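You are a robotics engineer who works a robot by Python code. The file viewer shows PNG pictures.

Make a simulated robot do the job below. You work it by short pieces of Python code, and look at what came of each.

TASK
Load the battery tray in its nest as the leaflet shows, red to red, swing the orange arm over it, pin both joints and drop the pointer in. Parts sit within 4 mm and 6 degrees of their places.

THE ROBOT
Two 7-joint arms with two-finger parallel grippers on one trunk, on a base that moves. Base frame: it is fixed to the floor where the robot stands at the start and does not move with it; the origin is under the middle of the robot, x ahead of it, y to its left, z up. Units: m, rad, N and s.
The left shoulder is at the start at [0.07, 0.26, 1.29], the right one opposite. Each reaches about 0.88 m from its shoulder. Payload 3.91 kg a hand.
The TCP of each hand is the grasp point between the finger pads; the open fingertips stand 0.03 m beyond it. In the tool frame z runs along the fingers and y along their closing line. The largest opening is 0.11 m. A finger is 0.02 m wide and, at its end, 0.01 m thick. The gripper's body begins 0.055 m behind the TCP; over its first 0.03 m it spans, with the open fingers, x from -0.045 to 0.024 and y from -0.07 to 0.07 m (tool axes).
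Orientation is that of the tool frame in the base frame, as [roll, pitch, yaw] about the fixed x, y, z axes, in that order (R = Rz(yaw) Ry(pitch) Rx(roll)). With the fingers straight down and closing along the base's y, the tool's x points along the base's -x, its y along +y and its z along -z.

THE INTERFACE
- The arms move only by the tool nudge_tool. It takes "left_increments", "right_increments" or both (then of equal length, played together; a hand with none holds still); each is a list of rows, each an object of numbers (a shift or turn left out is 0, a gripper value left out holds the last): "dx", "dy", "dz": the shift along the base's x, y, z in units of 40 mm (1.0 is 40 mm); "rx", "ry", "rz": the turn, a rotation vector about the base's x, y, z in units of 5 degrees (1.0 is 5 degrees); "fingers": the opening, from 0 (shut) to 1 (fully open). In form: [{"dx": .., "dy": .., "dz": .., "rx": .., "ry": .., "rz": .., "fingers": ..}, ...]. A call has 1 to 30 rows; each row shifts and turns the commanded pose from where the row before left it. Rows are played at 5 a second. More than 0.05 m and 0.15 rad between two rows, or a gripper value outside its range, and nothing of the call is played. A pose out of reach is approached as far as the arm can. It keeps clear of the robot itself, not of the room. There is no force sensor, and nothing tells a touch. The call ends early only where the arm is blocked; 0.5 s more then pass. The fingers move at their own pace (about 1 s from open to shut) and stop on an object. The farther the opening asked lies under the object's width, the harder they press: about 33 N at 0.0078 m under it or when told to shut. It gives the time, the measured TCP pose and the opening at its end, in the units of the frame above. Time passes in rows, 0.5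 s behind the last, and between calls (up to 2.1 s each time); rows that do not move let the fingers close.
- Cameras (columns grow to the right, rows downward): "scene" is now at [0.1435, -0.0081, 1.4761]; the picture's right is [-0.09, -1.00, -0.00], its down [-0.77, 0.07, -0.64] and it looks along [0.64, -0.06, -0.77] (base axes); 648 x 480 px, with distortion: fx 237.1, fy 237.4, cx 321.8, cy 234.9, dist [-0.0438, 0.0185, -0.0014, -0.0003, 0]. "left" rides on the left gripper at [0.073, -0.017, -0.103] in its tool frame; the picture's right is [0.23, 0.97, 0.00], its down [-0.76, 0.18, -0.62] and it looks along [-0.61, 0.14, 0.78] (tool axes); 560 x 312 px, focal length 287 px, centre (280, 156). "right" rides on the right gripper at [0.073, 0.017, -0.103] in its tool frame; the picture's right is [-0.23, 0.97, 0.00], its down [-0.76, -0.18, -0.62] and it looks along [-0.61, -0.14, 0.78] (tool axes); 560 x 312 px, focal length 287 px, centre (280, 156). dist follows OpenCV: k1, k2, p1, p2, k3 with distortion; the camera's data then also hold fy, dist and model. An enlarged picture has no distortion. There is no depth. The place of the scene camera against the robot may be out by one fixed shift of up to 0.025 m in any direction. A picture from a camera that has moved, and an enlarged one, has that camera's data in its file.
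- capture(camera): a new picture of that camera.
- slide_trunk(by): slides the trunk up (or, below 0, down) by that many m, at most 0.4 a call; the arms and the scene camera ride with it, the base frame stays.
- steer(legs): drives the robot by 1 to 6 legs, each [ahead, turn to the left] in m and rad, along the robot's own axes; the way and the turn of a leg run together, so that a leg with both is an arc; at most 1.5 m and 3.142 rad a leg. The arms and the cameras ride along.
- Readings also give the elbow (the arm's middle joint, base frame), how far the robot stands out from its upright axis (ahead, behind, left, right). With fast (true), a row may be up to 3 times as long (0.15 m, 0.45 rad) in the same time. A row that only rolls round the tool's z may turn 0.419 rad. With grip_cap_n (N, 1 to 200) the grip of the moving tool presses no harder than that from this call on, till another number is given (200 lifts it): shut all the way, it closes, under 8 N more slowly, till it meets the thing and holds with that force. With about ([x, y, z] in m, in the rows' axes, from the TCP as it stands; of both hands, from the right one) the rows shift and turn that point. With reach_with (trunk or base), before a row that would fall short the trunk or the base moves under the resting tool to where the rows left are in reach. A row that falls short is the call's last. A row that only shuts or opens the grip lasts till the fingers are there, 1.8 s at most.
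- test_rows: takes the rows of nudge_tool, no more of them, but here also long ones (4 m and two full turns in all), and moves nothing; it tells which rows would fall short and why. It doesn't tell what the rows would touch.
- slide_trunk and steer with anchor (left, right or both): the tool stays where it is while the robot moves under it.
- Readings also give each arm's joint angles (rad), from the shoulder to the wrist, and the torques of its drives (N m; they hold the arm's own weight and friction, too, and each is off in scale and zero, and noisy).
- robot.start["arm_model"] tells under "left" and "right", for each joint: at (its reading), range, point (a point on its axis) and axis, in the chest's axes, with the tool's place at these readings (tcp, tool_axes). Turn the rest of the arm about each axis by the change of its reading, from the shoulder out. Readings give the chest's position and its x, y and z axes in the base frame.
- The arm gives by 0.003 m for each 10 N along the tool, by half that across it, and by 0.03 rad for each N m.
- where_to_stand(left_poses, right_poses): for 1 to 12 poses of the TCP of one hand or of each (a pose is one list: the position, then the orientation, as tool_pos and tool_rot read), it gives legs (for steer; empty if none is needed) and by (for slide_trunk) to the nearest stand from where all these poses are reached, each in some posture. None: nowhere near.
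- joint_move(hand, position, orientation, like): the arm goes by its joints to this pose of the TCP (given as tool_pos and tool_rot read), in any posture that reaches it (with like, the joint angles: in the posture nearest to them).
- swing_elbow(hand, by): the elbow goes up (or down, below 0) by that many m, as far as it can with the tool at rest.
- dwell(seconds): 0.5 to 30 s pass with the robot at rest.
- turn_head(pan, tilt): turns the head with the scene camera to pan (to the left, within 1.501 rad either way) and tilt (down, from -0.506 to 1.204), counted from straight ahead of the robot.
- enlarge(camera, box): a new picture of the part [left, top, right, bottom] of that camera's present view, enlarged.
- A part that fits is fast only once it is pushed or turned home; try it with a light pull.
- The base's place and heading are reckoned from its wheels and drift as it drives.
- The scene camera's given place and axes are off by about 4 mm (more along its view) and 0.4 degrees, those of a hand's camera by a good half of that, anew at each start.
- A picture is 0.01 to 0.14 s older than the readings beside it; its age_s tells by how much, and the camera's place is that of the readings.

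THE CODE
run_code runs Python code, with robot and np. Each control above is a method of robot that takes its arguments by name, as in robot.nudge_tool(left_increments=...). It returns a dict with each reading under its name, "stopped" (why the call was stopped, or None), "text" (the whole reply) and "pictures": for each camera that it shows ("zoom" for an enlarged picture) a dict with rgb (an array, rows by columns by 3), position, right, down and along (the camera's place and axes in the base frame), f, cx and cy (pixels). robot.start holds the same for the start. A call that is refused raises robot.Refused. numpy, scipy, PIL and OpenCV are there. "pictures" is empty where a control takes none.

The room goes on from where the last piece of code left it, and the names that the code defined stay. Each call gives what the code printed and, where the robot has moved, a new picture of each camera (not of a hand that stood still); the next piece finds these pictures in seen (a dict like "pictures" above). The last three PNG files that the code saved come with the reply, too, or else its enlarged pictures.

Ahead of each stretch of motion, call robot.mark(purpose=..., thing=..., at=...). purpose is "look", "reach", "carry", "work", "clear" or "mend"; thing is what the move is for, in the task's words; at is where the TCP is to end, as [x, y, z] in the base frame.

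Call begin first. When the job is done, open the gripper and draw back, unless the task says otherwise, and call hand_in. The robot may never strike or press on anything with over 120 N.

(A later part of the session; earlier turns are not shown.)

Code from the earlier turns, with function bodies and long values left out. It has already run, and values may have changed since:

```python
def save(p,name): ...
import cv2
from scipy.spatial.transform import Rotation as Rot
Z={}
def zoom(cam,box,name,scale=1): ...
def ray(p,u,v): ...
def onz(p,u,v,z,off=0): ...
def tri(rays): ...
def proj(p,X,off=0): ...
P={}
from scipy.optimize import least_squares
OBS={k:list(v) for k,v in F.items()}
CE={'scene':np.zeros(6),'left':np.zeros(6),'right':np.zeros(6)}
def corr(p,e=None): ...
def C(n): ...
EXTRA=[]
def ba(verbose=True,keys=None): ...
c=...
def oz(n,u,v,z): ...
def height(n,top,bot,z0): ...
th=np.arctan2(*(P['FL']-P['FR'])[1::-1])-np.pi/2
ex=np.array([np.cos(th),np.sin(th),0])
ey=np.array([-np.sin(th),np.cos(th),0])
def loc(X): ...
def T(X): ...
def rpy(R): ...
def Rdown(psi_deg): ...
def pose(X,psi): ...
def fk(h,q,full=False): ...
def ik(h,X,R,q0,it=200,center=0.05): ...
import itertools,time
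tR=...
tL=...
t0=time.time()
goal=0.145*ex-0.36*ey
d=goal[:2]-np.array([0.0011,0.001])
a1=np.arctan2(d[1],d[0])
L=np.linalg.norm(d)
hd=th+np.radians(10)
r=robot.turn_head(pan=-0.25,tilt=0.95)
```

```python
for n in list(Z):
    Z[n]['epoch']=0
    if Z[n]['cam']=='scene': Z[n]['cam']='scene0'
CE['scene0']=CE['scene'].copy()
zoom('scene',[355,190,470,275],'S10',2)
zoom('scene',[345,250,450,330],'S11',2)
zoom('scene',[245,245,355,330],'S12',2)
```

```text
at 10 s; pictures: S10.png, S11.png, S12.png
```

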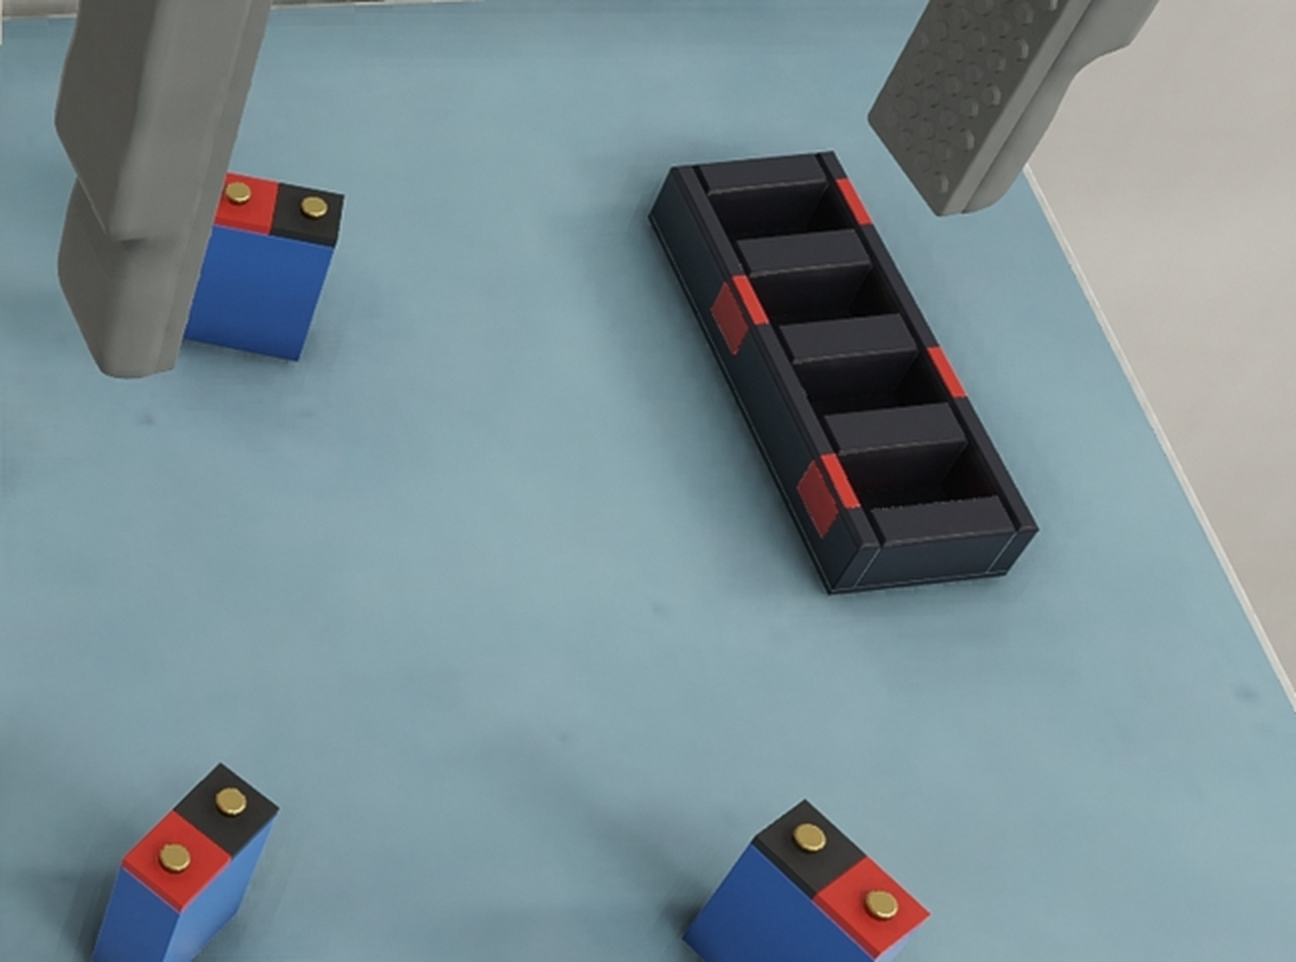

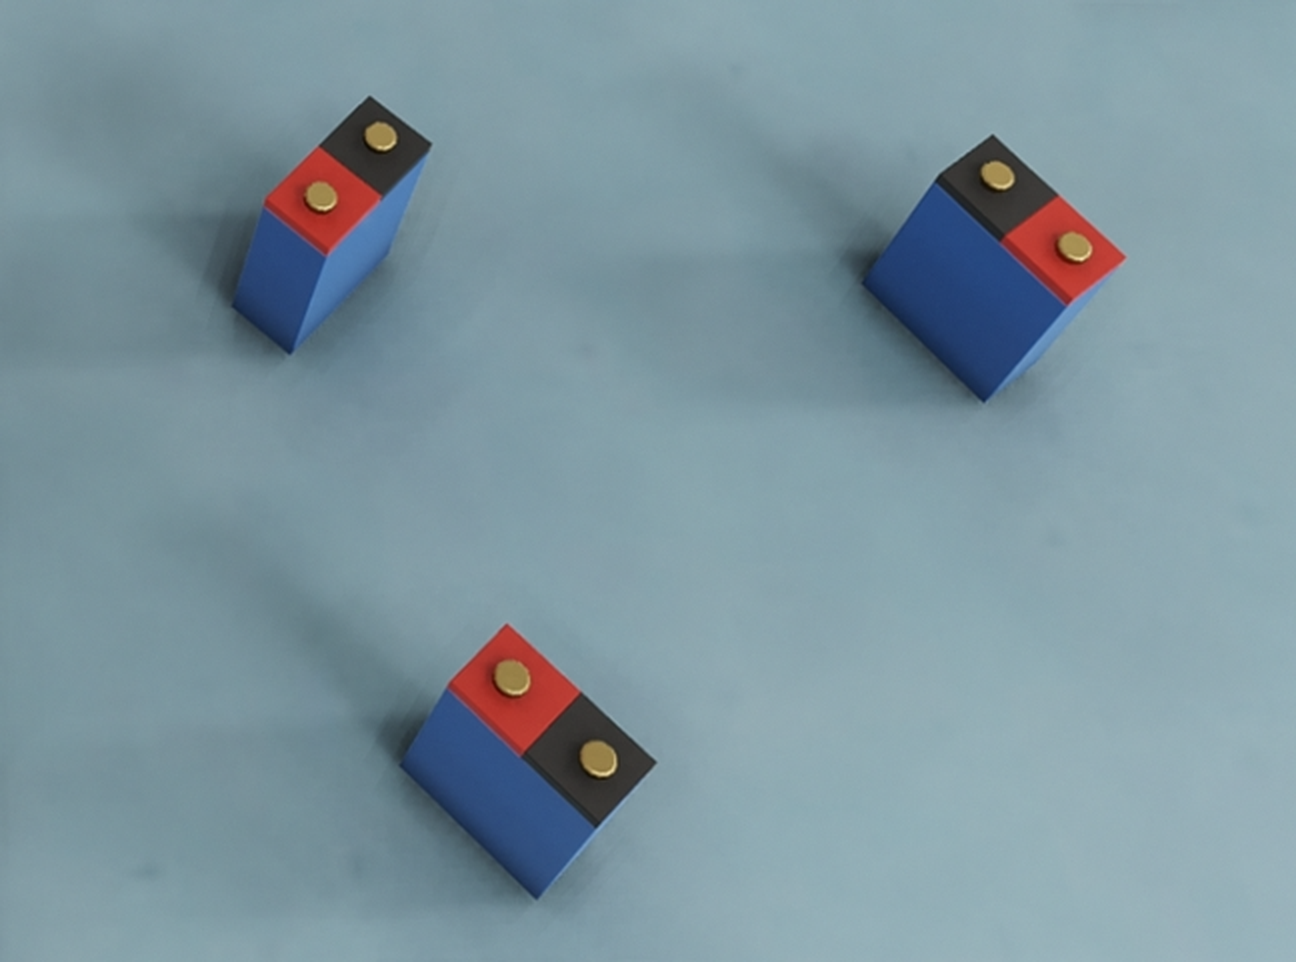

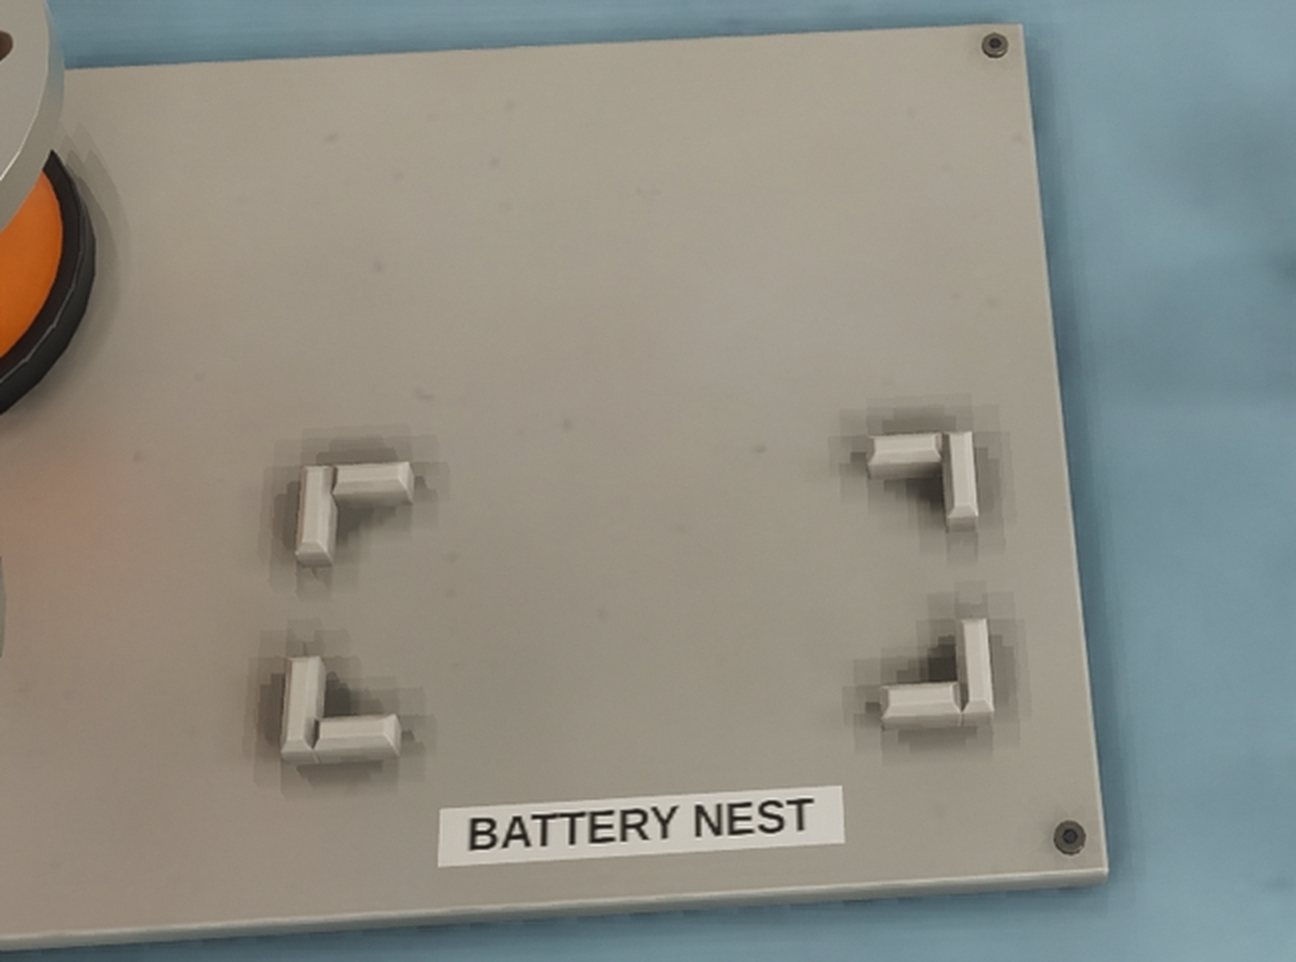

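```python
zoom('right',[110,15,310,175],'R10',2)
zoom('right',[300,0,480,100],'R11',2)
zoom('right',[430,0,560,130],'R12',2)
```

```text
at 10 s; pictures: R10.png, R11.png, R12.png
```

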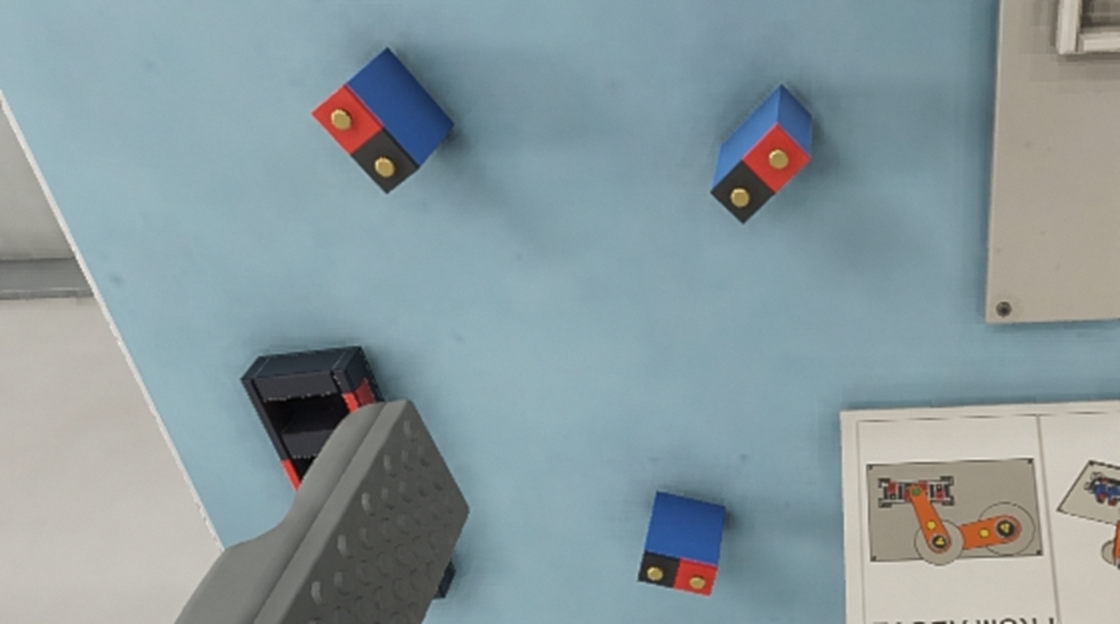

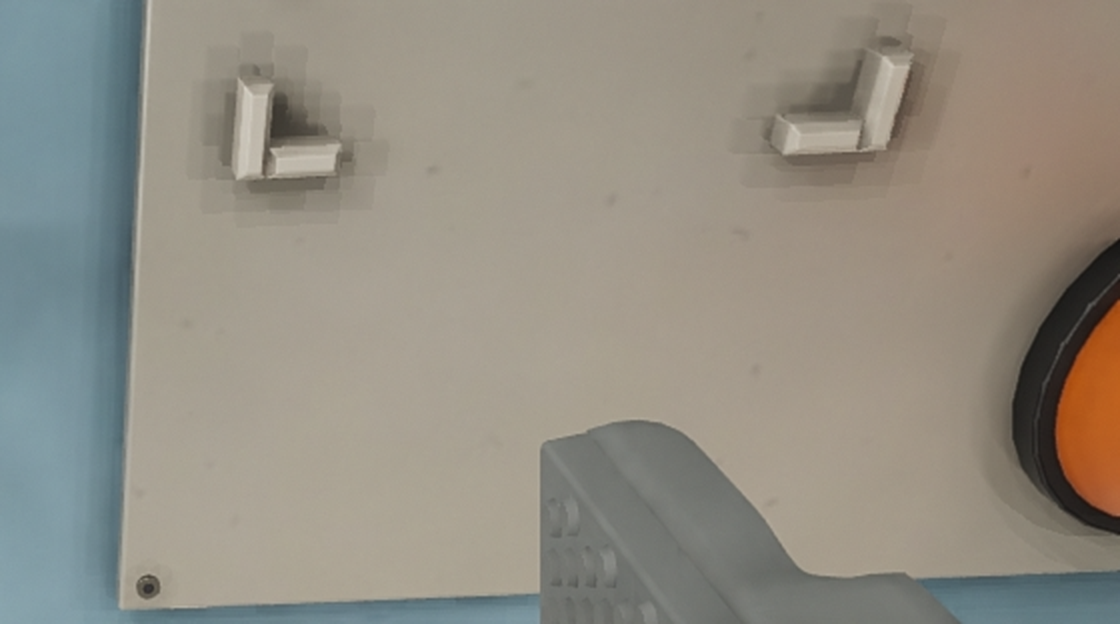

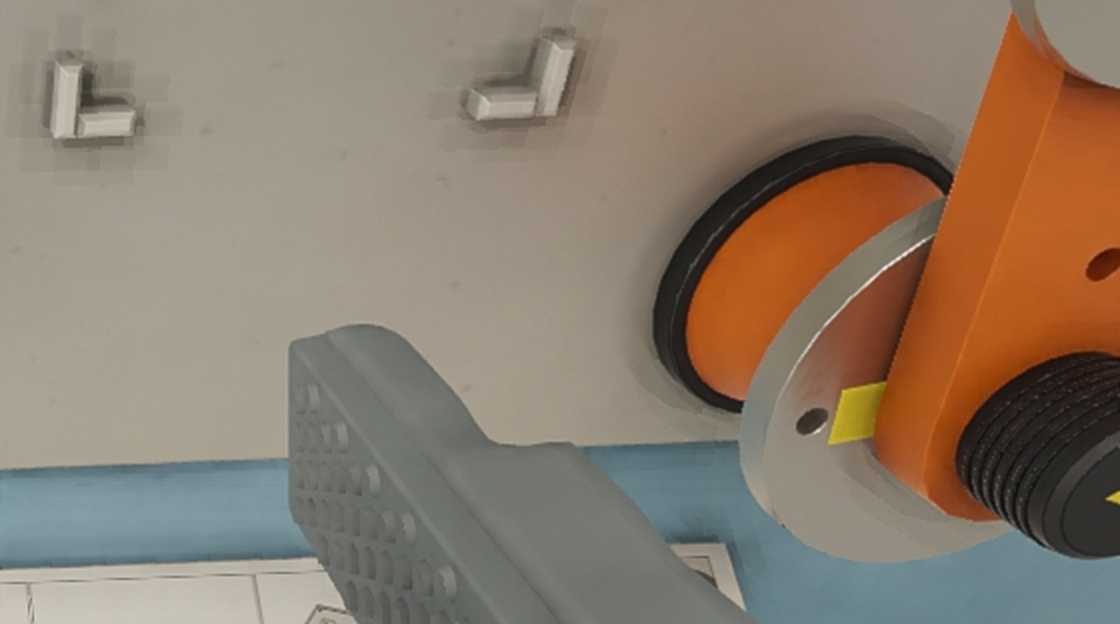

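```python
zoom('scene',[145,225,285,335],'S13',2)
zoom('left',[220,0,420,165],'L10',2)
zoom('left',[370,20,520,145],'L11',2)
```

```text
at 10 s; pictures: S13.png, L10.png, L11.png
```

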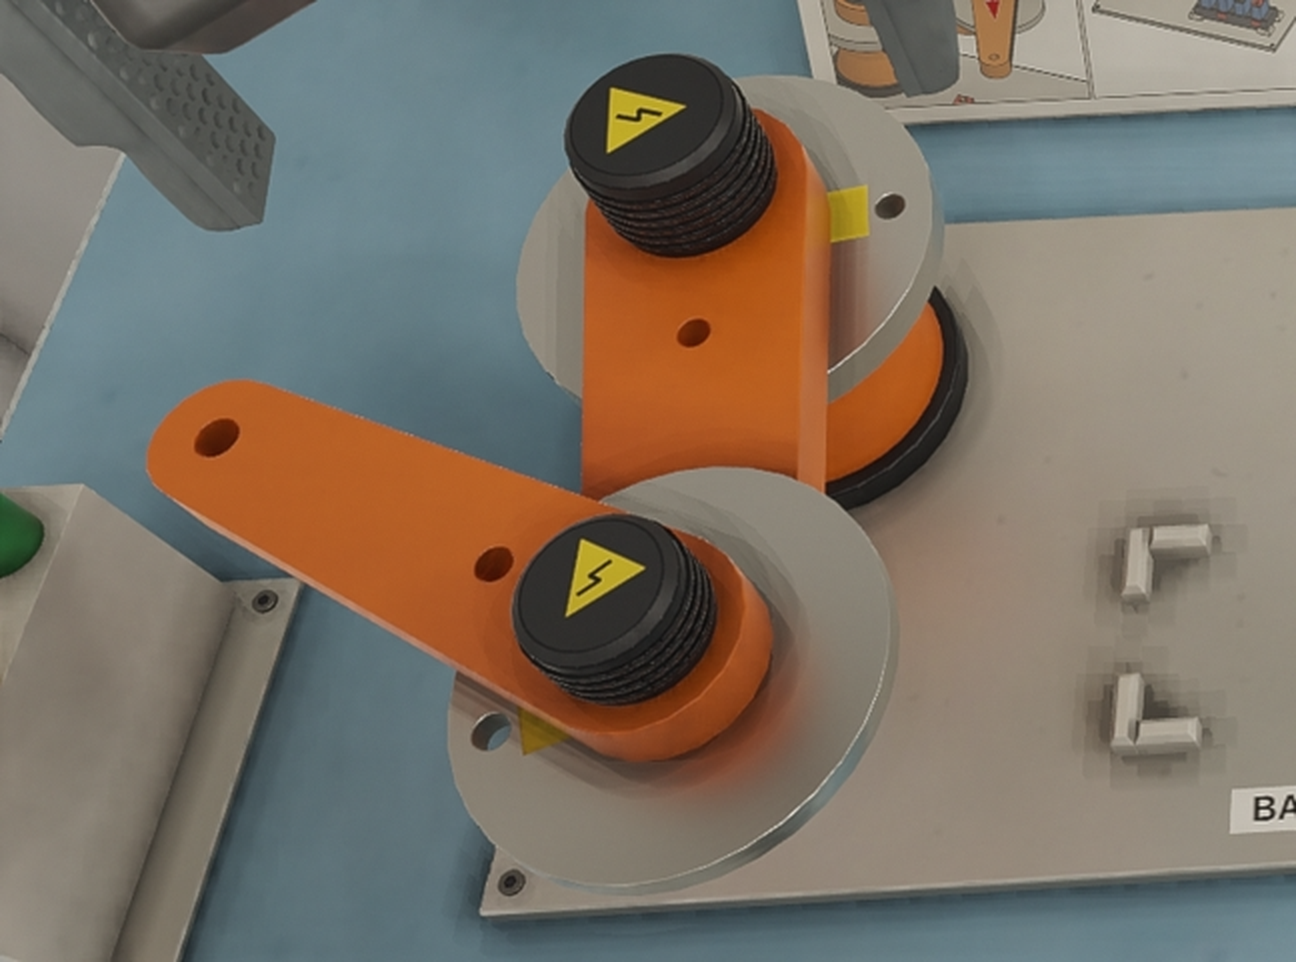

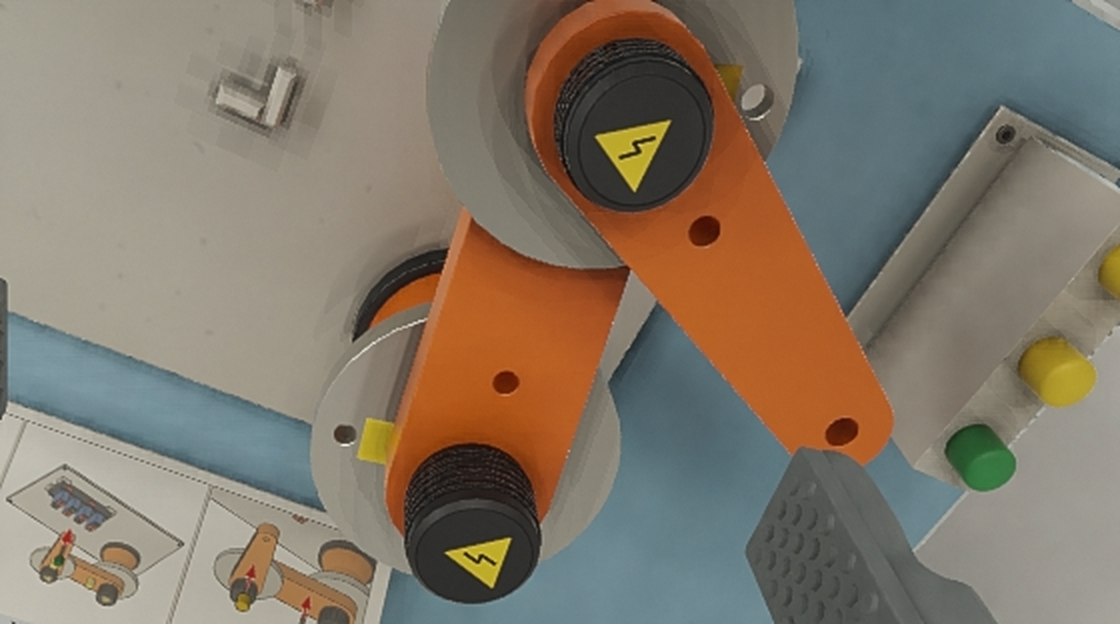

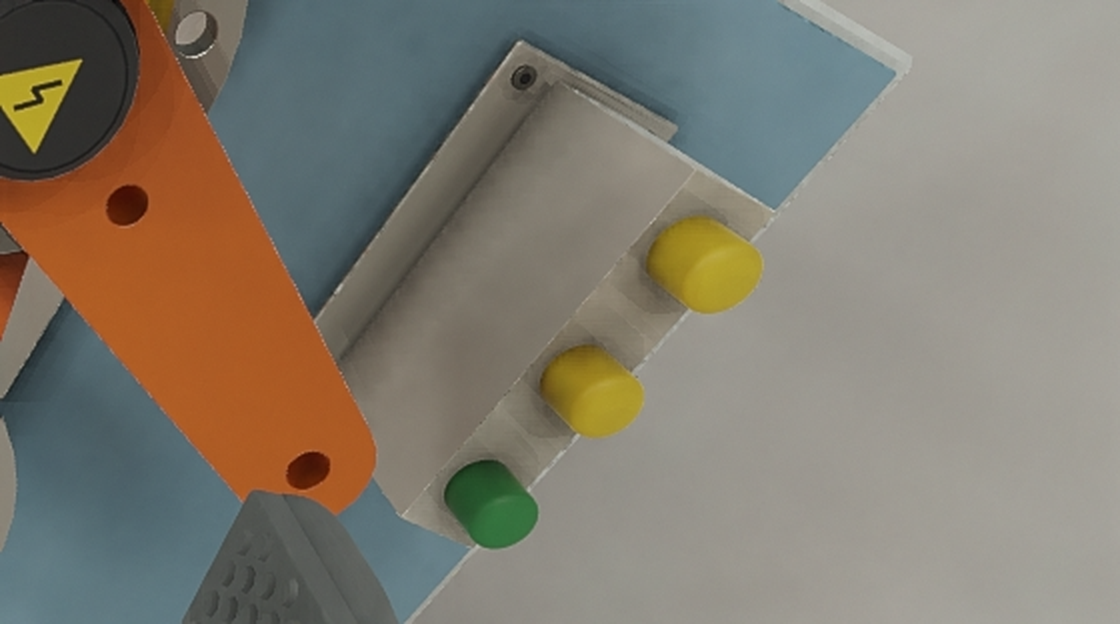

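```python
def add(k,*o): OBS.setdefault(k,[]).extend(o)
add('FR',('S12',1069,837)); add('BR',('S12',994,44),('R10',1003,309),('R11',148,586),('S1',964,157)); add('FL',('S13',511,882))
add('lTL',('S12',440,809));add('lBL',('S12',438,866));add('lTR',('S12',843,786));add('lBR',('S12',845,842))
add('bBr',('S10',174,857),('S11',320,196),('R10',778,159));add('bBk',('S10',231,801),('S11',380,136),('R10',740,197))
add('bDk',('S10',809,837),('S11',997,175),('R10',384,167));add('bDr',('S10',881,904),('S11',1074,246),('R10',340,119))
add('bAr',('S11',512,678),('R2',283,423));add('bAk',('S11',598,759))
add('bCr',('S10',237,191),('R10',697,582),('S2',268,336));add('bCk',('S10',314,206),('R10',655,574),('S2',347,332))
add('trNR',('S10',1039,529),('R10',242,378));add('trFR',('S10',834,151),('S2',762,226));add('trNLb',('S10',829,594),('R10',361,346));add('trNRb',('S10',1005,575),('R10',259,357))
add('dh',('S13',491,732),('L10',755,101),('L11',196,34));add('fh',('S13',493,563),('L10',704,231),('L11',127,205));add('ph',('S13',216,437),('L10',841,432),('L11',308,470))
add('t1',('S13',566,617),('L10',671,120));add('t2',('S13',644,569),('L10',595,136));add('t3',('S13',581,539),('L10',634,192))
add('uh',('S13',693,332),('L10',506,382),('L2',503,511),('L1',979,586));add('sh',('S13',890,205),('L10',345,434),('R12',811,421),('S1',489,211))
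add('s1',('S13',686,106),('L10',444,555));add('s2',('S13',610,88),('L10',494,589));add('s3',('S13',607,153),('L10',511,537))
add('ss1',('L10',1005,134),('L11',524,78));add('ss2',('S13',264,600))
add('ym1',('S13',867,185),('L10',357,459),('R12',829,444));add('ym2',('S13',869,236),('L10',366,417),('R12',842,390))
EP={0:np.zeros(4)}; VE={}
def vid(p): return (p['cam'],)+tuple(np.round(p['position'],4))+tuple(np.round(p['along'],3))
def corr(p,e=None,ep=None,ve=None):
    if e is None: e=CE[p['cam']]
    if ve is None: ve=VE.get(vid(p),np.zeros(6))
    e=e+ve
    if '_R' not in p:
        R=np.array([p['right'],p['down'],p['along']]).T
        U,_,Vt=np.linalg.svd(R); p['_R']=U@Vt
    R=p['_R']
    q=dict(p); pos=p['position']+R@e[:3]; R2=R@cv2.Rodrigues(np.array(e[3:],float))[0]
    if 'epoch' in p:
        if ep is None: ep=EP[p['epoch']]
        Rz=cv2.Rodrigues(np.array([0,0,ep[3]],float))[0]; c=np.array([0.6,-0.1,0])
        pos=Rz@(pos-c)+c+ep[:3]; R2=Rz@R2
    q['position']=pos; q['right'],q['down'],q['along']=R2.T; return q
from scipy.sparse import lil_matrix
SIG={'scene':np.array([.012]*3+[.006]*3),'scene0':np.array([.012]*3+[.006]*3),'left':np.array([.0018,.0018,.0025]+[.0035]*3),'right':np.array([.0018,.0018,.0025]+[.0035]*3)}
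VS=np.array([.0003]*3+[.0008]*3)
def ba(show=None):
    keys=[k for k in OBS if len(set(vid(Z[o[0]]) for o in OBS[k]))>1]
    X0=[tri([ray(C(n),u,v) for n,u,v in OBS[k]])[0] for k in keys]
    cams=list(SIG); names=sorted(set(o[0] for k in keys for o in OBS[k])); views=sorted(set(vid(Z[n]) for n in names)); nv={n:views.index(vid(Z[n])) for n in names}
    a=6*len(cams); b=a+4; c=b+6*len(views)
    by={n:[(j,u,v) for j,k in enumerate(keys) for m,u,v in OBS[k] if m==n] for n in names}; by={n:np.array(v) for n,v in by.items()}
    def res(x):
        E={cc:x[6*i:6*i+6] for i,cc in enumerate(cams)}; r=[E[cc]/SIG[cc] for cc in cams]
        ep=x[a:b]; r.append(ep/[.03,.03,.0007,.05]); V=x[b:c].reshape(-1,6); r.append((V/VS).ravel())
        XX=x[c:].reshape(-1,3); PP=dict(zip(keys,XX))
        for n in names:
            p=corr(Z[n],E[Z[n]['cam']],ep,V[nv[n]]); o=by[n]; d=XX[o[:,0].astype(int)]-p['position']; z=d@p['along']
            s=np.hypot(1.0,p['f']*0.00015/z)
            r.append((p['cx']+p['f']*(d@p['right'])/z-o[:,1])/s); r.append((p['cy']+p['f']*(d@p['down'])/z-o[:,2])/s)
        for f in EXTRA: r.append(np.atleast_1d(f(PP)))
        return np.concatenate(r)
    x0=np.concatenate([CE[cc] for cc in cams]+[EP[0]]+[VE.get(v,np.zeros(6)) for v in views]+X0)
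    s=least_squares(res,x0,x_scale=0.001,loss='soft_l1',f_scale=2.,max_nfev=15)
    for i,cc in enumerate(cams): CE[cc]=s.x[6*i:6*i+6]
    EP[0]=s.x[a:b]
    for i,v in enumerate(views): VE[v]=s.x[b+6*i:b+6*i+6]
    for j,k in enumerate(keys): P[k]=s.x[c+3*j:c+3*j+3]
    sd=np.sqrt(np.diag(np.linalg.inv(s.jac.T@s.jac)))
    print('rms',np.sqrt(np.mean(s.fun**2)),'epoch',EP[0])
    for i,cc in enumerate(cams): print(cc,CE[cc],sd[6*i:6*i+6])
    for j,k in enumerate(keys):
        er=[round(float(np.linalg.norm(proj(C(n),P[k])-[u,v])),1) for n,u,v in OBS[k]]
        if show is None or k in show or max(er)>4: print(k,P[k],sd[c+3*j:c+3*j+3],er)
EXTRA.append(lambda PP:np.array([PP['FR'][2]-PP['BR'][2],PP['t1'][2]-PP['t2'][2],PP['t1'][2]-PP['t3'][2],PP['s1'][2]-PP['s2'][2],PP['s1'][2]-PP['s3'][2],PP['fh'][2]-PP['ph'][2]]+[PP['bBr'][2]-PP[k][2] for k in ('bBk','bAr','bAk','bCr','bCk','bDr','bDk')])/0.0003)
t0=time.time();ba();print(time.time()-t0)
```

```text
rms 0.719360777041296 epoch [-0.0035  0.0014  0.0003  0.0037]
scene [ 0.0071  0.0033 -0.0013  0.0077  0.0005 -0.0039] [0.0019 0.0017 0.0028 0.0021 0.0022 0.0023]
scene0 [ 0.0104  0.003   0.0012  0.0095 -0.0009 -0.0063] [0.002  0.0015 0.0027 0.0017 0.0022 0.0023]
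left [-0.0032  0.0007 -0.0022  0.0025  0.0027  0.0033] [0.0022 0.0014 0.002  0.0018 0.002  0.0022]
right [ 0.0015  0.0002  0.0016 -0.0031 -0.0018  0.0005] [0.0018 0.0014 0.0019 0.002  0.0023 0.0022]
FR [ 0.5645 -0.2442  0.8741] [0.0019 0.0019 0.0053] [0.5, 0.2, 0.8, 1.4, 1.3, 1.3]
FL [0.4461 0.1167 0.8739] [0.0022 0.0038 0.0053] [0.6, 1.0, 0.7, 0.7]
dh [0.4607 0.0644 1.0151] [0.002  0.0033 0.004 ] [1.0, 0.3, 0.9, 0.4, 1.4, 0.9]
fh [0.4951 0.0735 1.0395] [0.0019 0.0033 0.0038] [0.5, 1.3, 1.0, 1.0, 0.2, 1.2]
t1 [0.4797 0.0297 1.0698] [0.0019 0.003  0.0035] [0.7, 1.0, 1.9, 0.8, 0.3]
t2 [0.4957 0.0178 1.0698] [0.0019 0.0029 0.0035] [1.1, 0.6, 0.7, 1.2, 0.4]
t3 [0.4986 0.0369 1.0698] [0.0019 0.003  0.0035] [0.6, 1.1, 1.6, 1.0, 0.2]
lTL [ 0.5314 -0.0921  0.873 ] [0.0019 0.0022 0.0053] [2.5, 0.9, 2.1, 0.2, 0.7]
lBL [ 0.5184 -0.0963  0.8729] [0.0019 0.0022 0.0053] [1.4, 0.6, 0.5, 0.2, 0.8]
lTR [ 0.5624 -0.1869  0.8729] [0.0019 0.0019 0.0053] [0.9, 1.5, 0.4, 0.4, 0.5]
lBR [ 0.5494 -0.1909  0.873 ] [0.0019 0.0019 0.0053] [0.8, 0.3, 0.7, 1.0, 1.0]
bAk [ 0.5986 -0.3828  0.9281] [0.002  0.0024 0.0049] [1.5, 0.8, 0.4]
ph [0.5076 0.1659 1.0395] [0.002  0.0042 0.0038] [1.1, 0.8, 1.3, 0.3, 1.0]
ss1 [0.3924 0.2161 0.8684] [0.0025 0.0047 0.0054] [1.0, 0.2, 0.6, 0.9]
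ss2 [0.5074 0.2534 0.8684] [0.0022 0.005  0.0054] [1.3, 0.7, 0.8]
bBr [ 0.7206 -0.3054  0.9281] [0.0025 0.002  0.0049] [0.6, 1.2, 0.5, 0.5, 1.5]
bBk [ 0.7413 -0.3177  0.9282] [0.0027 0.0021 0.0049] [0.2, 0.2, 0.2, 0.8, 0.6]
BR [ 0.7839 -0.1723  0.8741] [0.003  0.002  0.0053] [0.7, 0.8, 0.2, 0.3]
bDk [ 0.7697 -0.4669  0.9281] [0.003  0.003  0.0049] [0.6, 0.2, 1.0]
bDr [ 0.7544 -0.4852  0.9279] [0.0029 0.0031 0.0049] [0.5, 0.4, 1.7]
bAr [ 0.6117 -0.3631  0.9281] [0.002  0.0023 0.0049] [0.3, 0.5]
bCr [ 0.9622 -0.2922  0.9282] [0.0045 0.0022 0.0049] [1.1, 1.1, 0.3]
bCk [ 0.9623 -0.3162  0.9282] [0.0045 0.0023 0.0049] [0.7, 0.4, 0.5]
trNR [ 0.9045 -0.5378  0.912 ] [0.0078 0.0052 0.0097] [1.4, 2.3]
trFR [ 1.0657 -0.4871  0.8942] [0.0059 0.0035 0.0056] [0.8, 0.8]
trNLb [ 0.8939 -0.4915  0.8752] [0.0063 0.004  0.0085] [0.8, 1.3]
trNRb [ 0.9146 -0.5435  0.8759] [0.0076 0.0052 0.0098] [1.1, 1.8]
uh [0.5832 0.0784 1.0065] [0.002  0.0034 0.0041] [0.8, 1.3, 0.1, 0.7]
sh [0.6542 0.0579 0.9772] [0.0023 0.0033 0.0045] [0.6, 1.8, 0.6, 0.4]
s1 [0.6472 0.1087 1.0241] [0.0032 0.0045 0.0058] [2.6, 3.4]
s2 [0.6472 0.1354 1.0243] [0.0032 0.0049 0.0058] [1.2, 2.5]
s3 [0.6246 0.1229 1.0239] [0.0031 0.0048 0.0058] [3.6, 4.3]
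ym1 [0.6597 0.0698 0.9768] [0.0024 0.0035 0.0047] [2.7, 1.4, 1.0]
ym2 [0.6423 0.0601 0.9763] [0.0022 0.0034 0.0047] [1.4, 0.4, 0.9]
2.486530065536499
at 10 s; pictures: none, as the robot has not moved
```

```python
ST=dict(r)
def upd(r):
    for k,v in r.items():
        if k not in('pictures','text'): ST[k]=v
def cur(h): return np.array(ST[h+'_tool_pos']),Rot.from_euler('xyz',ST[h+'_tool_rot']).as_matrix()
def psi_of(R): return np.degrees(np.arctan2(-R[1,0],-R[0,0]))
PSI={'right':psi_of(cur('right')[1]),'left':psi_of(cur('left')[1])}
def psinow(h):
    p=psi_of(cur(h)[1]); return p+360*np.round((PSI[h]-p)/360)
from scipy.interpolate import PchipInterpolator
def plan(h,wps,grip=None,v=0.032,w=8.0,n=None,nmin=2,gfrom=0.0,start=None):
    """wps: list of (X,psi). smooth path through them; returns rows"""
    X0,R0=cur(h) if start is None else (np.array(start[0]),Rdown(start[1])); p0=psinow(h) if start is None else start[1]
    K=np.array([np.r_[X0,p0]]+[np.r_[X,p] for X,p in wps])
    seg=np.maximum(np.maximum(np.linalg.norm(np.diff(K[:,:3],axis=0),axis=1)/v,np.abs(np.diff(K[:,3]))/w),1e-3)
    s=np.r_[0,np.cumsum(seg)]; f=PchipInterpolator(s,K)
    ss=np.linspace(0,s[-1],400); D=f(ss); dd=np.maximum(np.linalg.norm(np.diff(D[:,:3],axis=0),axis=1)/v,np.abs(np.diff(D[:,3]))/w); cs=np.r_[0,np.cumsum(dd+1e-9)]
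    if n is None: n=max(nmin,int(np.ceil(cs[-1]+1.6)))
    wt=np.ones(n)
    if n>=5: wt[0]=wt[-1]=0.45; wt[1]=wt[-2]=0.8
    elif n>=3: wt[0]=wt[-1]=0.6
    u=np.r_[0,np.cumsum(wt)]/wt.sum(); Q=f(np.interp(u*cs[-1],cs,ss))
    tilt=Rot.from_matrix(R0@Rdown(p0).T).as_rotvec()
    Rs=[Rot.from_rotvec(tilt*(1-ui)).as_matrix()@Rdown(q[3]) for ui,q in zip(u,Q)]
    rows=[]
    for i in range(n):
        d=(Q[i+1,:3]-Q[i,:3])/0.04; rv=np.degrees(Rot.from_matrix(Rs[i+1]@Rs[i].T).as_rotvec())/5
        row=dict(dx=float(d[0]),dy=float(d[1]),dz=float(d[2]),rx=float(rv[0]),ry=float(rv[1]),rz=float(rv[2]))
        if grip is not None and u[i+1]>=gfrom: row['fingers']=float(grip/0.11)
        rows.append(row)
    return rows
def rep(h,X=None,psi=None):
    x,R=cur(h); print(h,'at',x,'psi %.2f'%psinow(h),'tilt',np.degrees(R[:2,2]).round(2),'grip',ST[h+'_grip_width'],'q',ST[h+'_joint angles'],'tq',ST[h+'_joint torques'],'chest',ST['chest position'],'stopped',ST['stopped'])
    if X is not None: print('  err mm',((x-X)*1000).round(1),'dpsi %.2f'%(psinow(h)-psi))
def go(h,wps,test=False,kw={},**k):
    rows=plan(h,wps,**k)
    if test: print(len(rows),robot.test_rows(**{h+'_increments':rows})['text']); return
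    r=robot.nudge_tool(**{h+'_increments':rows},**kw); upd(r); PSI[h]=wps[-1][1]; rep(h,*wps[-1]); return r
zt=0.863; zp=0.873
TC=np.array([oz('S10',u,v,zt+0.025) for u,v in [(672,168),(834,151),(1039,529),(866,544)]]); print(TC,TC.mean(0),[np.linalg.norm(TC[i]-TC[(i+1)%4]) for i in range(4)])
dv=TC[0]+TC[1]-TC[2]-TC[3]; tyaw=np.degrees(np.arctan2(dv[1],dv[0])); print(tyaw)
tc=TC.mean(0)
go('right',[(np.r_[tc[:2],0.985],tyaw-180)],grip=0.085,test=True)
```

```text
[[ 1.0503 -0.436   0.888 ]
 [ 1.0727 -0.4893  0.888 ]
 [ 0.9248 -0.5491  0.888 ]
 [ 0.9053 -0.4979  0.888 ]] [ 0.9883 -0.4931  0.888 ] [np.float64(0.057779509318018944), np.float64(0.15958402256988816), np.float64(0.05483351488551338), np.float64(0.15762228483057025)]
22.55962551353493
25 every row is in reach
at 10 s; pictures: scene
```

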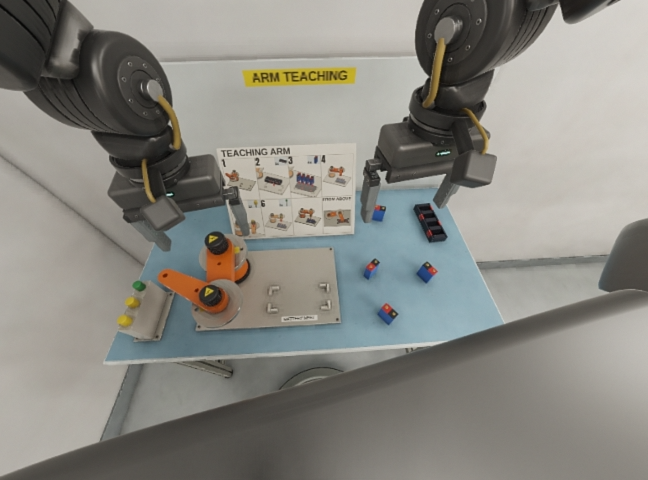

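```python
robot.mark(purpose='reach',thing='battery tray',at=[float(tc[0]),float(tc[1]),0.898])
r=go('right',[(np.r_[tc[:2],0.99],tyaw-180)],grip=0.085)
zoom('right',[130,0,430,170],'R20',2)
```

```text
right at [ 0.9891 -0.4938  0.9899] psi -157.37 tilt [-0.31  0.15] grip 0.0852 q [1.597, 0.857, -2.122, 1.086, -1.1, 0.257, -1.173] tq [20.49, -0.16, 6.08, -2.21, 0.1, -0.12, -0.03] chest [0.2394, -0.2895, 1.3583] stopped None
  err mm [ 0.8 -0.7 -0.1] dpsi 0.07
at 16 s; pictures: scene, right, R20.png
```

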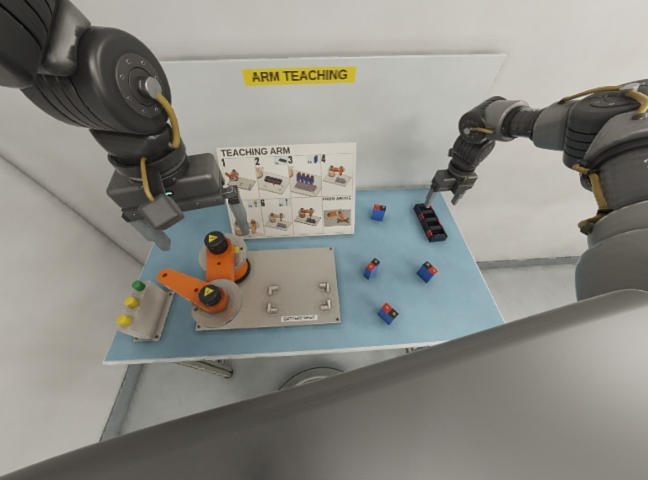

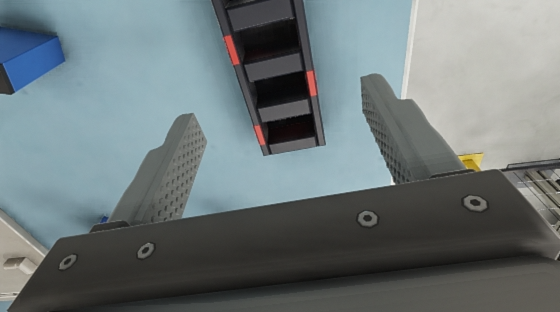

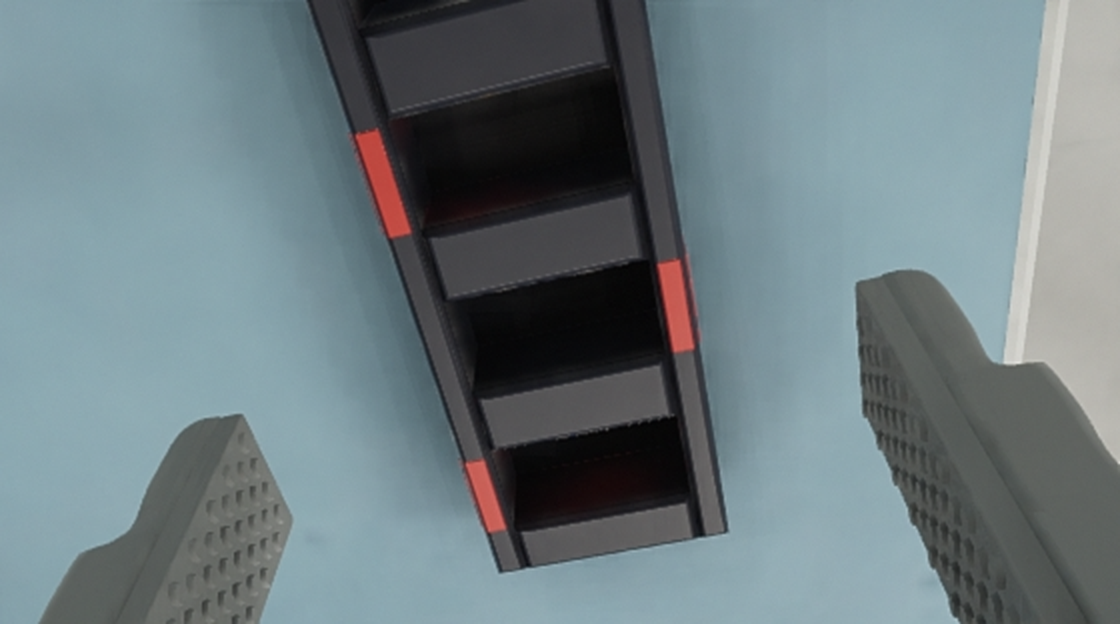

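```python
def zoomh(cam,box,name,scale=2):
    p=zoom(cam,box,name,scale)
    if cam!='scene': p['tool']=cur(cam); p['gw']=ST[cam+'_grip_width']
    return p
Z['R20']['tool']=cur('right');Z['R20']['gw']=ST['right_grip_width']
zoomh('right',[150,100,250,165],'R21');zoomh('right',[320,65,420,130],'R22')
zoom('scene',[400,165,480,250],'S20',2)
```

```text
at 16 s; pictures: R21.png, R22.png, S20.png
```

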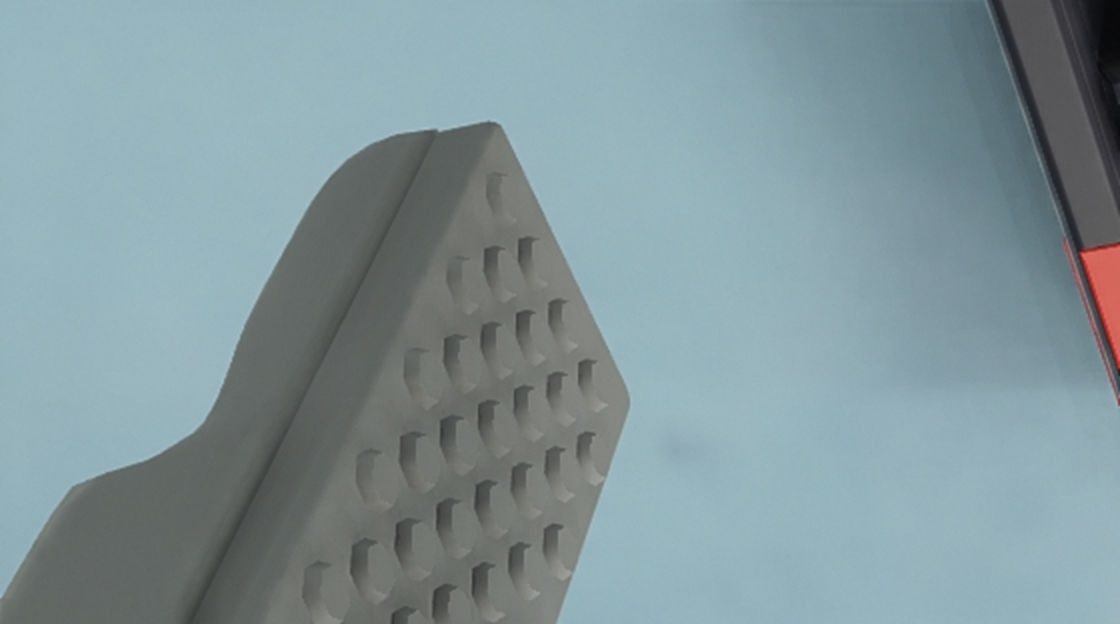

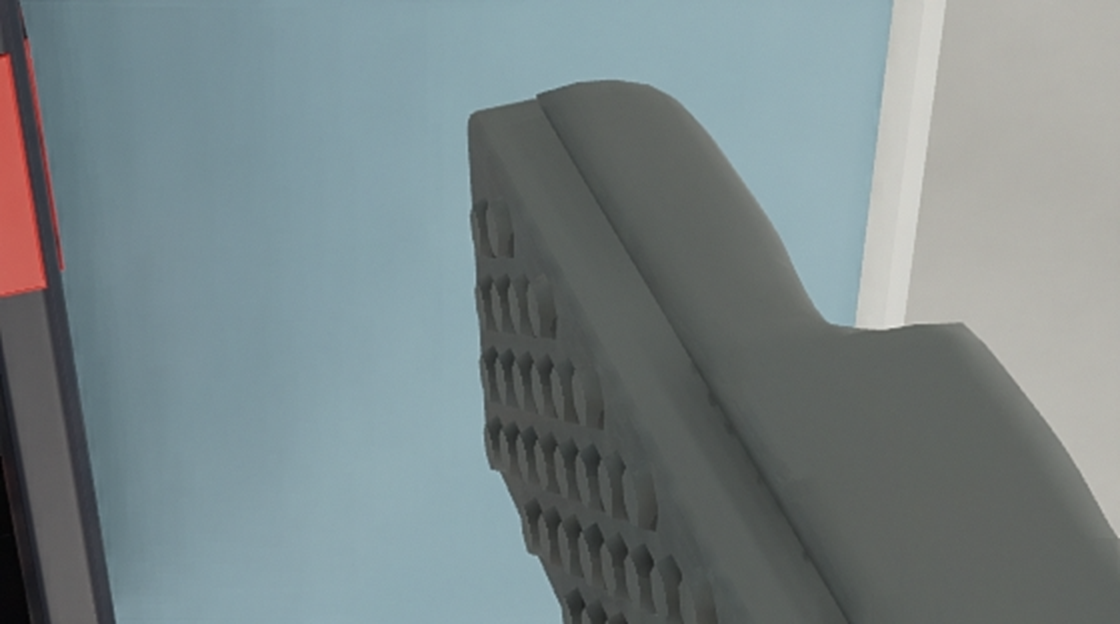

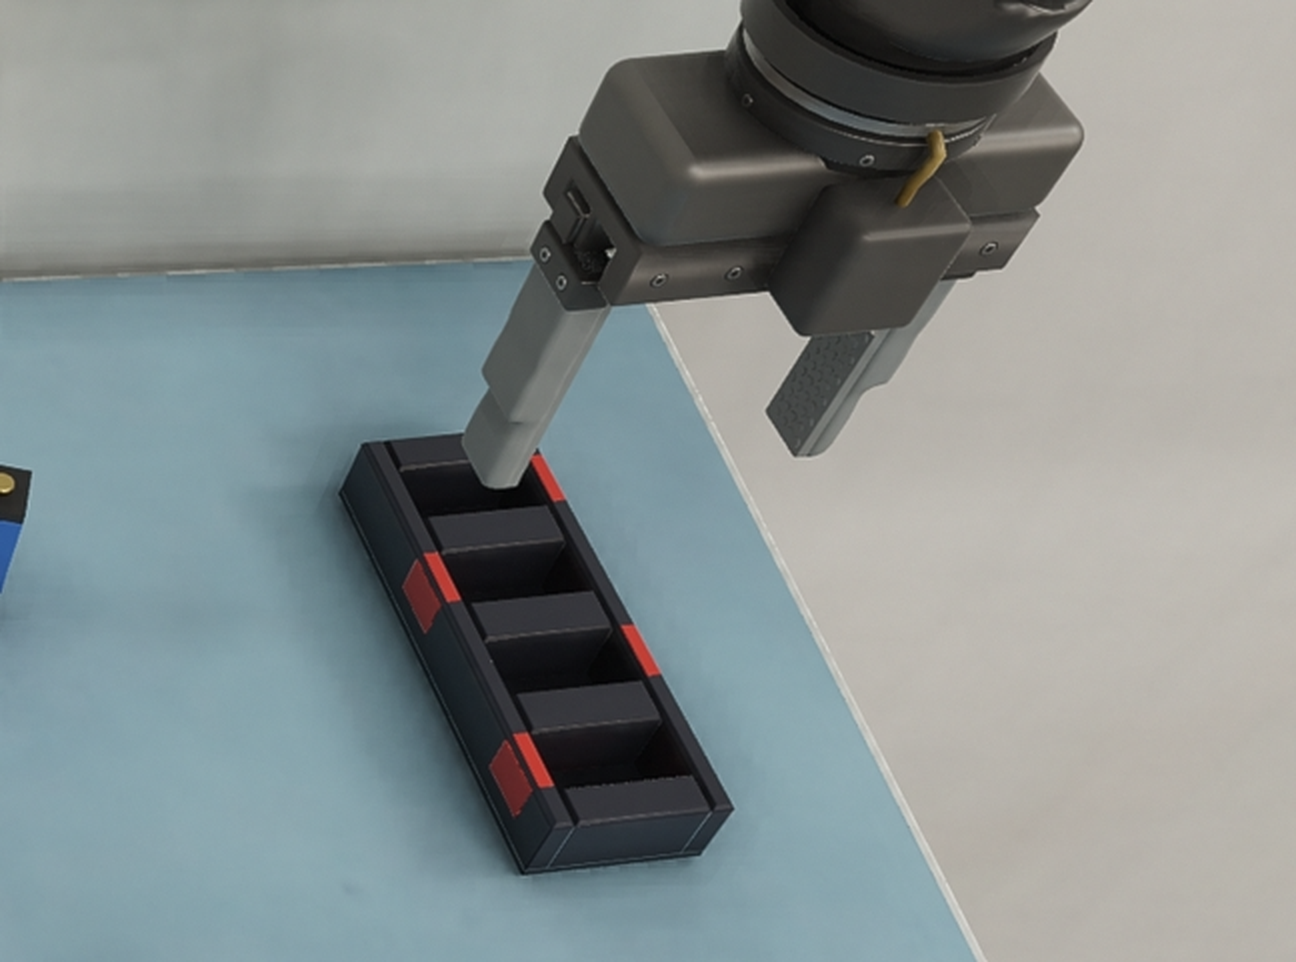

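```python
def redblobs(n,amin=60,thr=150):
    im=Z[n]['rgb'].astype(int); m=((im[...,0]>thr)&(im[...,0]-im[...,1]>80)&(im[...,1]-im[...,2]<25)).astype(np.uint8)
    k,lab,st,ce=cv2.connectedComponentsWithStats(m)
    return [(round(ce[i][0]+.5,1),round(ce[i][1]+.5,1),int(st[i,4])) for i in range(1,k) if st[i,4]>amin]
for n in ('R20','S20','S10','S2'): print(n,redblobs(n,thr=175))
FO=[] # (picture, hand, tool pose, gw, sx, sy, u, v)
t20=Z['R20']['tool'];g20=Z['R20']['gw']
FO+=[('R21',t20,g20,1,-1,499,121),('R21',t20,g20,-1,-1,631,399),('R22',t20,g20,1,1,468,116),('R22',t20,g20,-1,1,488,468),('S20',t20,g20,1,1,765,411),('S20',t20,g20,-1,1,797,456)]
t10=(np.array([0.6251,-0.3101,1.3009]),Rot.from_euler('xyz',[3.14,0.002,-2.635]).as_matrix())
FO+=[('S10',t10,0.1098,-1,-1,867,119),('S10',t10,0.1098,1,-1,942,215),('R10',t10,0.1098,1,-1,412,400),('R10',t10,0.1098,-1,-1,470,510),('R11',t10,0.1098,1,1,540,444),('R12',t10,0.1098,-1,1,290,516)]
for n,(X,R),g,sx,sy,u,v in FO:
    p=C(n); o,d=ray(p,u,v); o=R.T@(o-X); d=R.T@d; t=(0.03-o[2])/d[2]; print(n,sx,sy,g/2,(o+t*d))
```

```text
R20 [(np.float64(383.6), np.float64(183.7), 2105), (np.float64(676.3), np.float64(305.9), 1723), (np.float64(485.9), np.float64(495.8), 1169)]
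S20 [(np.float64(547.3), np.float64(478.8), 336), (np.float64(442.9), np.float64(577.4), 498), (np.float64(640.7), np.float64(650.3), 454), (np.float64(533.9), np.float64(760.2), 628)]
S10 [(np.float64(257.5), np.float64(206.4), 1034), (np.float64(853.7), np.float64(201.6), 365), (np.float64(750.7), np.float64(300.0), 532), (np.float64(946.6), np.float64(372.2), 466), (np.float64(840.5), np.float64(480.8), 614), (np.float64(183.4), np.float64(858.7), 3051), (np.float64(872.3), np.float64(905.8), 3718)]
S2 [(np.float64(802.4), np.float64(261.5), 276), (np.float64(276.8), np.float64(348.1), 1793), (np.float64(754.7), np.float64(357.9), 386), (np.float64(957.4), np.float64(376.5), 347), (np.float64(914.2), np.float64(482.0), 464), (np.float64(529.3), np.float64(881.1), 3069)]
R21 1 -1 0.0426 [ 0.0064 -0.0439  0.03  ]
R21 -1 -1 0.0426 [-0.0128 -0.044   0.03  ]
R22 1 1 0.0426 [0.0061 0.0422 0.03  ]
R22 -1 1 0.0426 [-0.0146  0.0421  0.03  ]
S20 1 1 0.0426 [0.014  0.0476 0.03  ]
S20 -1 1 0.0426 [-0.0048  0.0486  0.03  ]
S10 -1 -1 0.0549 [-0.0133 -0.0568  0.03  ]
S10 1 -1 0.0549 [ 0.0057 -0.0575  0.03  ]
R10 1 -1 0.0549 [ 0.0086 -0.0562  0.03  ]
R10 -1 -1 0.0549 [-0.0106 -0.0565  0.03  ]
R11 1 1 0.0549 [0.0084 0.0552 0.03  ]
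R12 -1 1 0.0549 [-0.0116  0.0553  0.03  ]
at 16 s; pictures: none, as the robot has not moved
```

```python
def mount(p,X,R): return R.T@(p['position']-X), R.T@np.array([p['right'],p['down'],p['along']]).T
for h in('left','right'):
    print(h,*mount(robot.start['pictures'][h],np.array(robot.start[h+'_tool_pos']),Rot.from_euler('xyz',robot.start[h+'_tool_rot']).as_matrix()),sep='\n')
print(*mount(Z['R21'],*t20),sep='\n');print(*mount(Z['R10'],*t10),sep='\n');print(*mount(r['pictures']['right'],*t20),sep='\n')
c=robot.capture(camera='right'); print(c.keys(),c['text'])
print(Z['R21']['position'],r['pictures']['right']['position'],seen['right']['position'],c['pictures']['right']['position'])
```

```text
left
[ 0.0733 -0.0179 -0.1034]
[[ 0.2293 -0.7622 -0.6054]
 [ 0.9734  0.1809  0.1409]
 [ 0.0022 -0.6216  0.7833]]
right
[ 0.0735  0.0143 -0.1026]
[[-0.2258 -0.7612 -0.6079]
 [ 0.9742 -0.1785 -0.1382]
 [-0.0034 -0.6234  0.7819]]
[ 0.0716  0.0161 -0.1026]
[[-0.2276 -0.7616 -0.6068]
 [ 0.9738 -0.1795 -0.14  ]
 [-0.0024 -0.6226  0.7825]]
[ 0.0743  0.0169 -0.1034]
[[-0.2283 -0.7617 -0.6064]
 [ 0.9736 -0.1789 -0.142 ]
 [-0.0003 -0.6228  0.7824]]
Traceback (most recent call last):
  File "code23", line 4, in <module>
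    print(*mount(Z['R21'],*t20),sep='\n');print(*mount(Z['R10'],*t10),sep='\n');print(*mount(r['pictures']['right'],*t20),sep='\n')
                                                                                             ~~~~~~~~~~~~~^^^^^^^^^
KeyError: 'right'
at 16 s; pictures: none, as the robot has not moved
```

```python
c=robot.capture(camera='right'); print(c.keys(),c['text'])
print(Z['R20']['position'],Z['R21']['position'],seen['right']['position'],c['pictures']['right']['position'])
t=robot.test_rows(right_increments=[{'dz':-0.1}]); print(t.keys(),t['text'])
def fkw(h,S):
    X,R=fk(h,S[h+'_joint angles']); A=np.array(S['chest axes']).T; return A@X+S['chest position'],A@R
print(fkw('right',ST),cur('right'))
print(Z['S20']['position'],Z['S10']['position'],Z['S20']['along'],Z['S10']['along'])
```

```text
dict_keys(['stopped', 'text', 'taken', 'pictures']) taken
[ 1.062  -0.4814  1.0921] [ 1.062  -0.4814  1.0921] [ 1.062  -0.4814  1.0921] [ 1.062  -0.4814  1.0921]
dict_keys(['stopped', 'text', 'every row is in reach', 'pictures']) every row is in reach
(array([ 0.9898, -0.4946,  0.9896]), array([[ 0.9237,  0.3831, -0.0034],
       [ 0.3831, -0.9237,  0.001 ],
       [-0.0028, -0.0022, -1.    ]])) (array([ 0.9891, -0.4938,  0.9899]), array([[ 0.923 ,  0.3848, -0.0055],
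       [ 0.3848, -0.923 ,  0.0027],
       [-0.004 , -0.0046, -1.    ]]))
[ 0.3676 -0.2426  1.5377] [ 0.3672 -0.2426  1.5395] [ 0.5617  0.1469 -0.8142] [ 0.5619  0.147  -0.814 ]
at 16 s; pictures: scene
```

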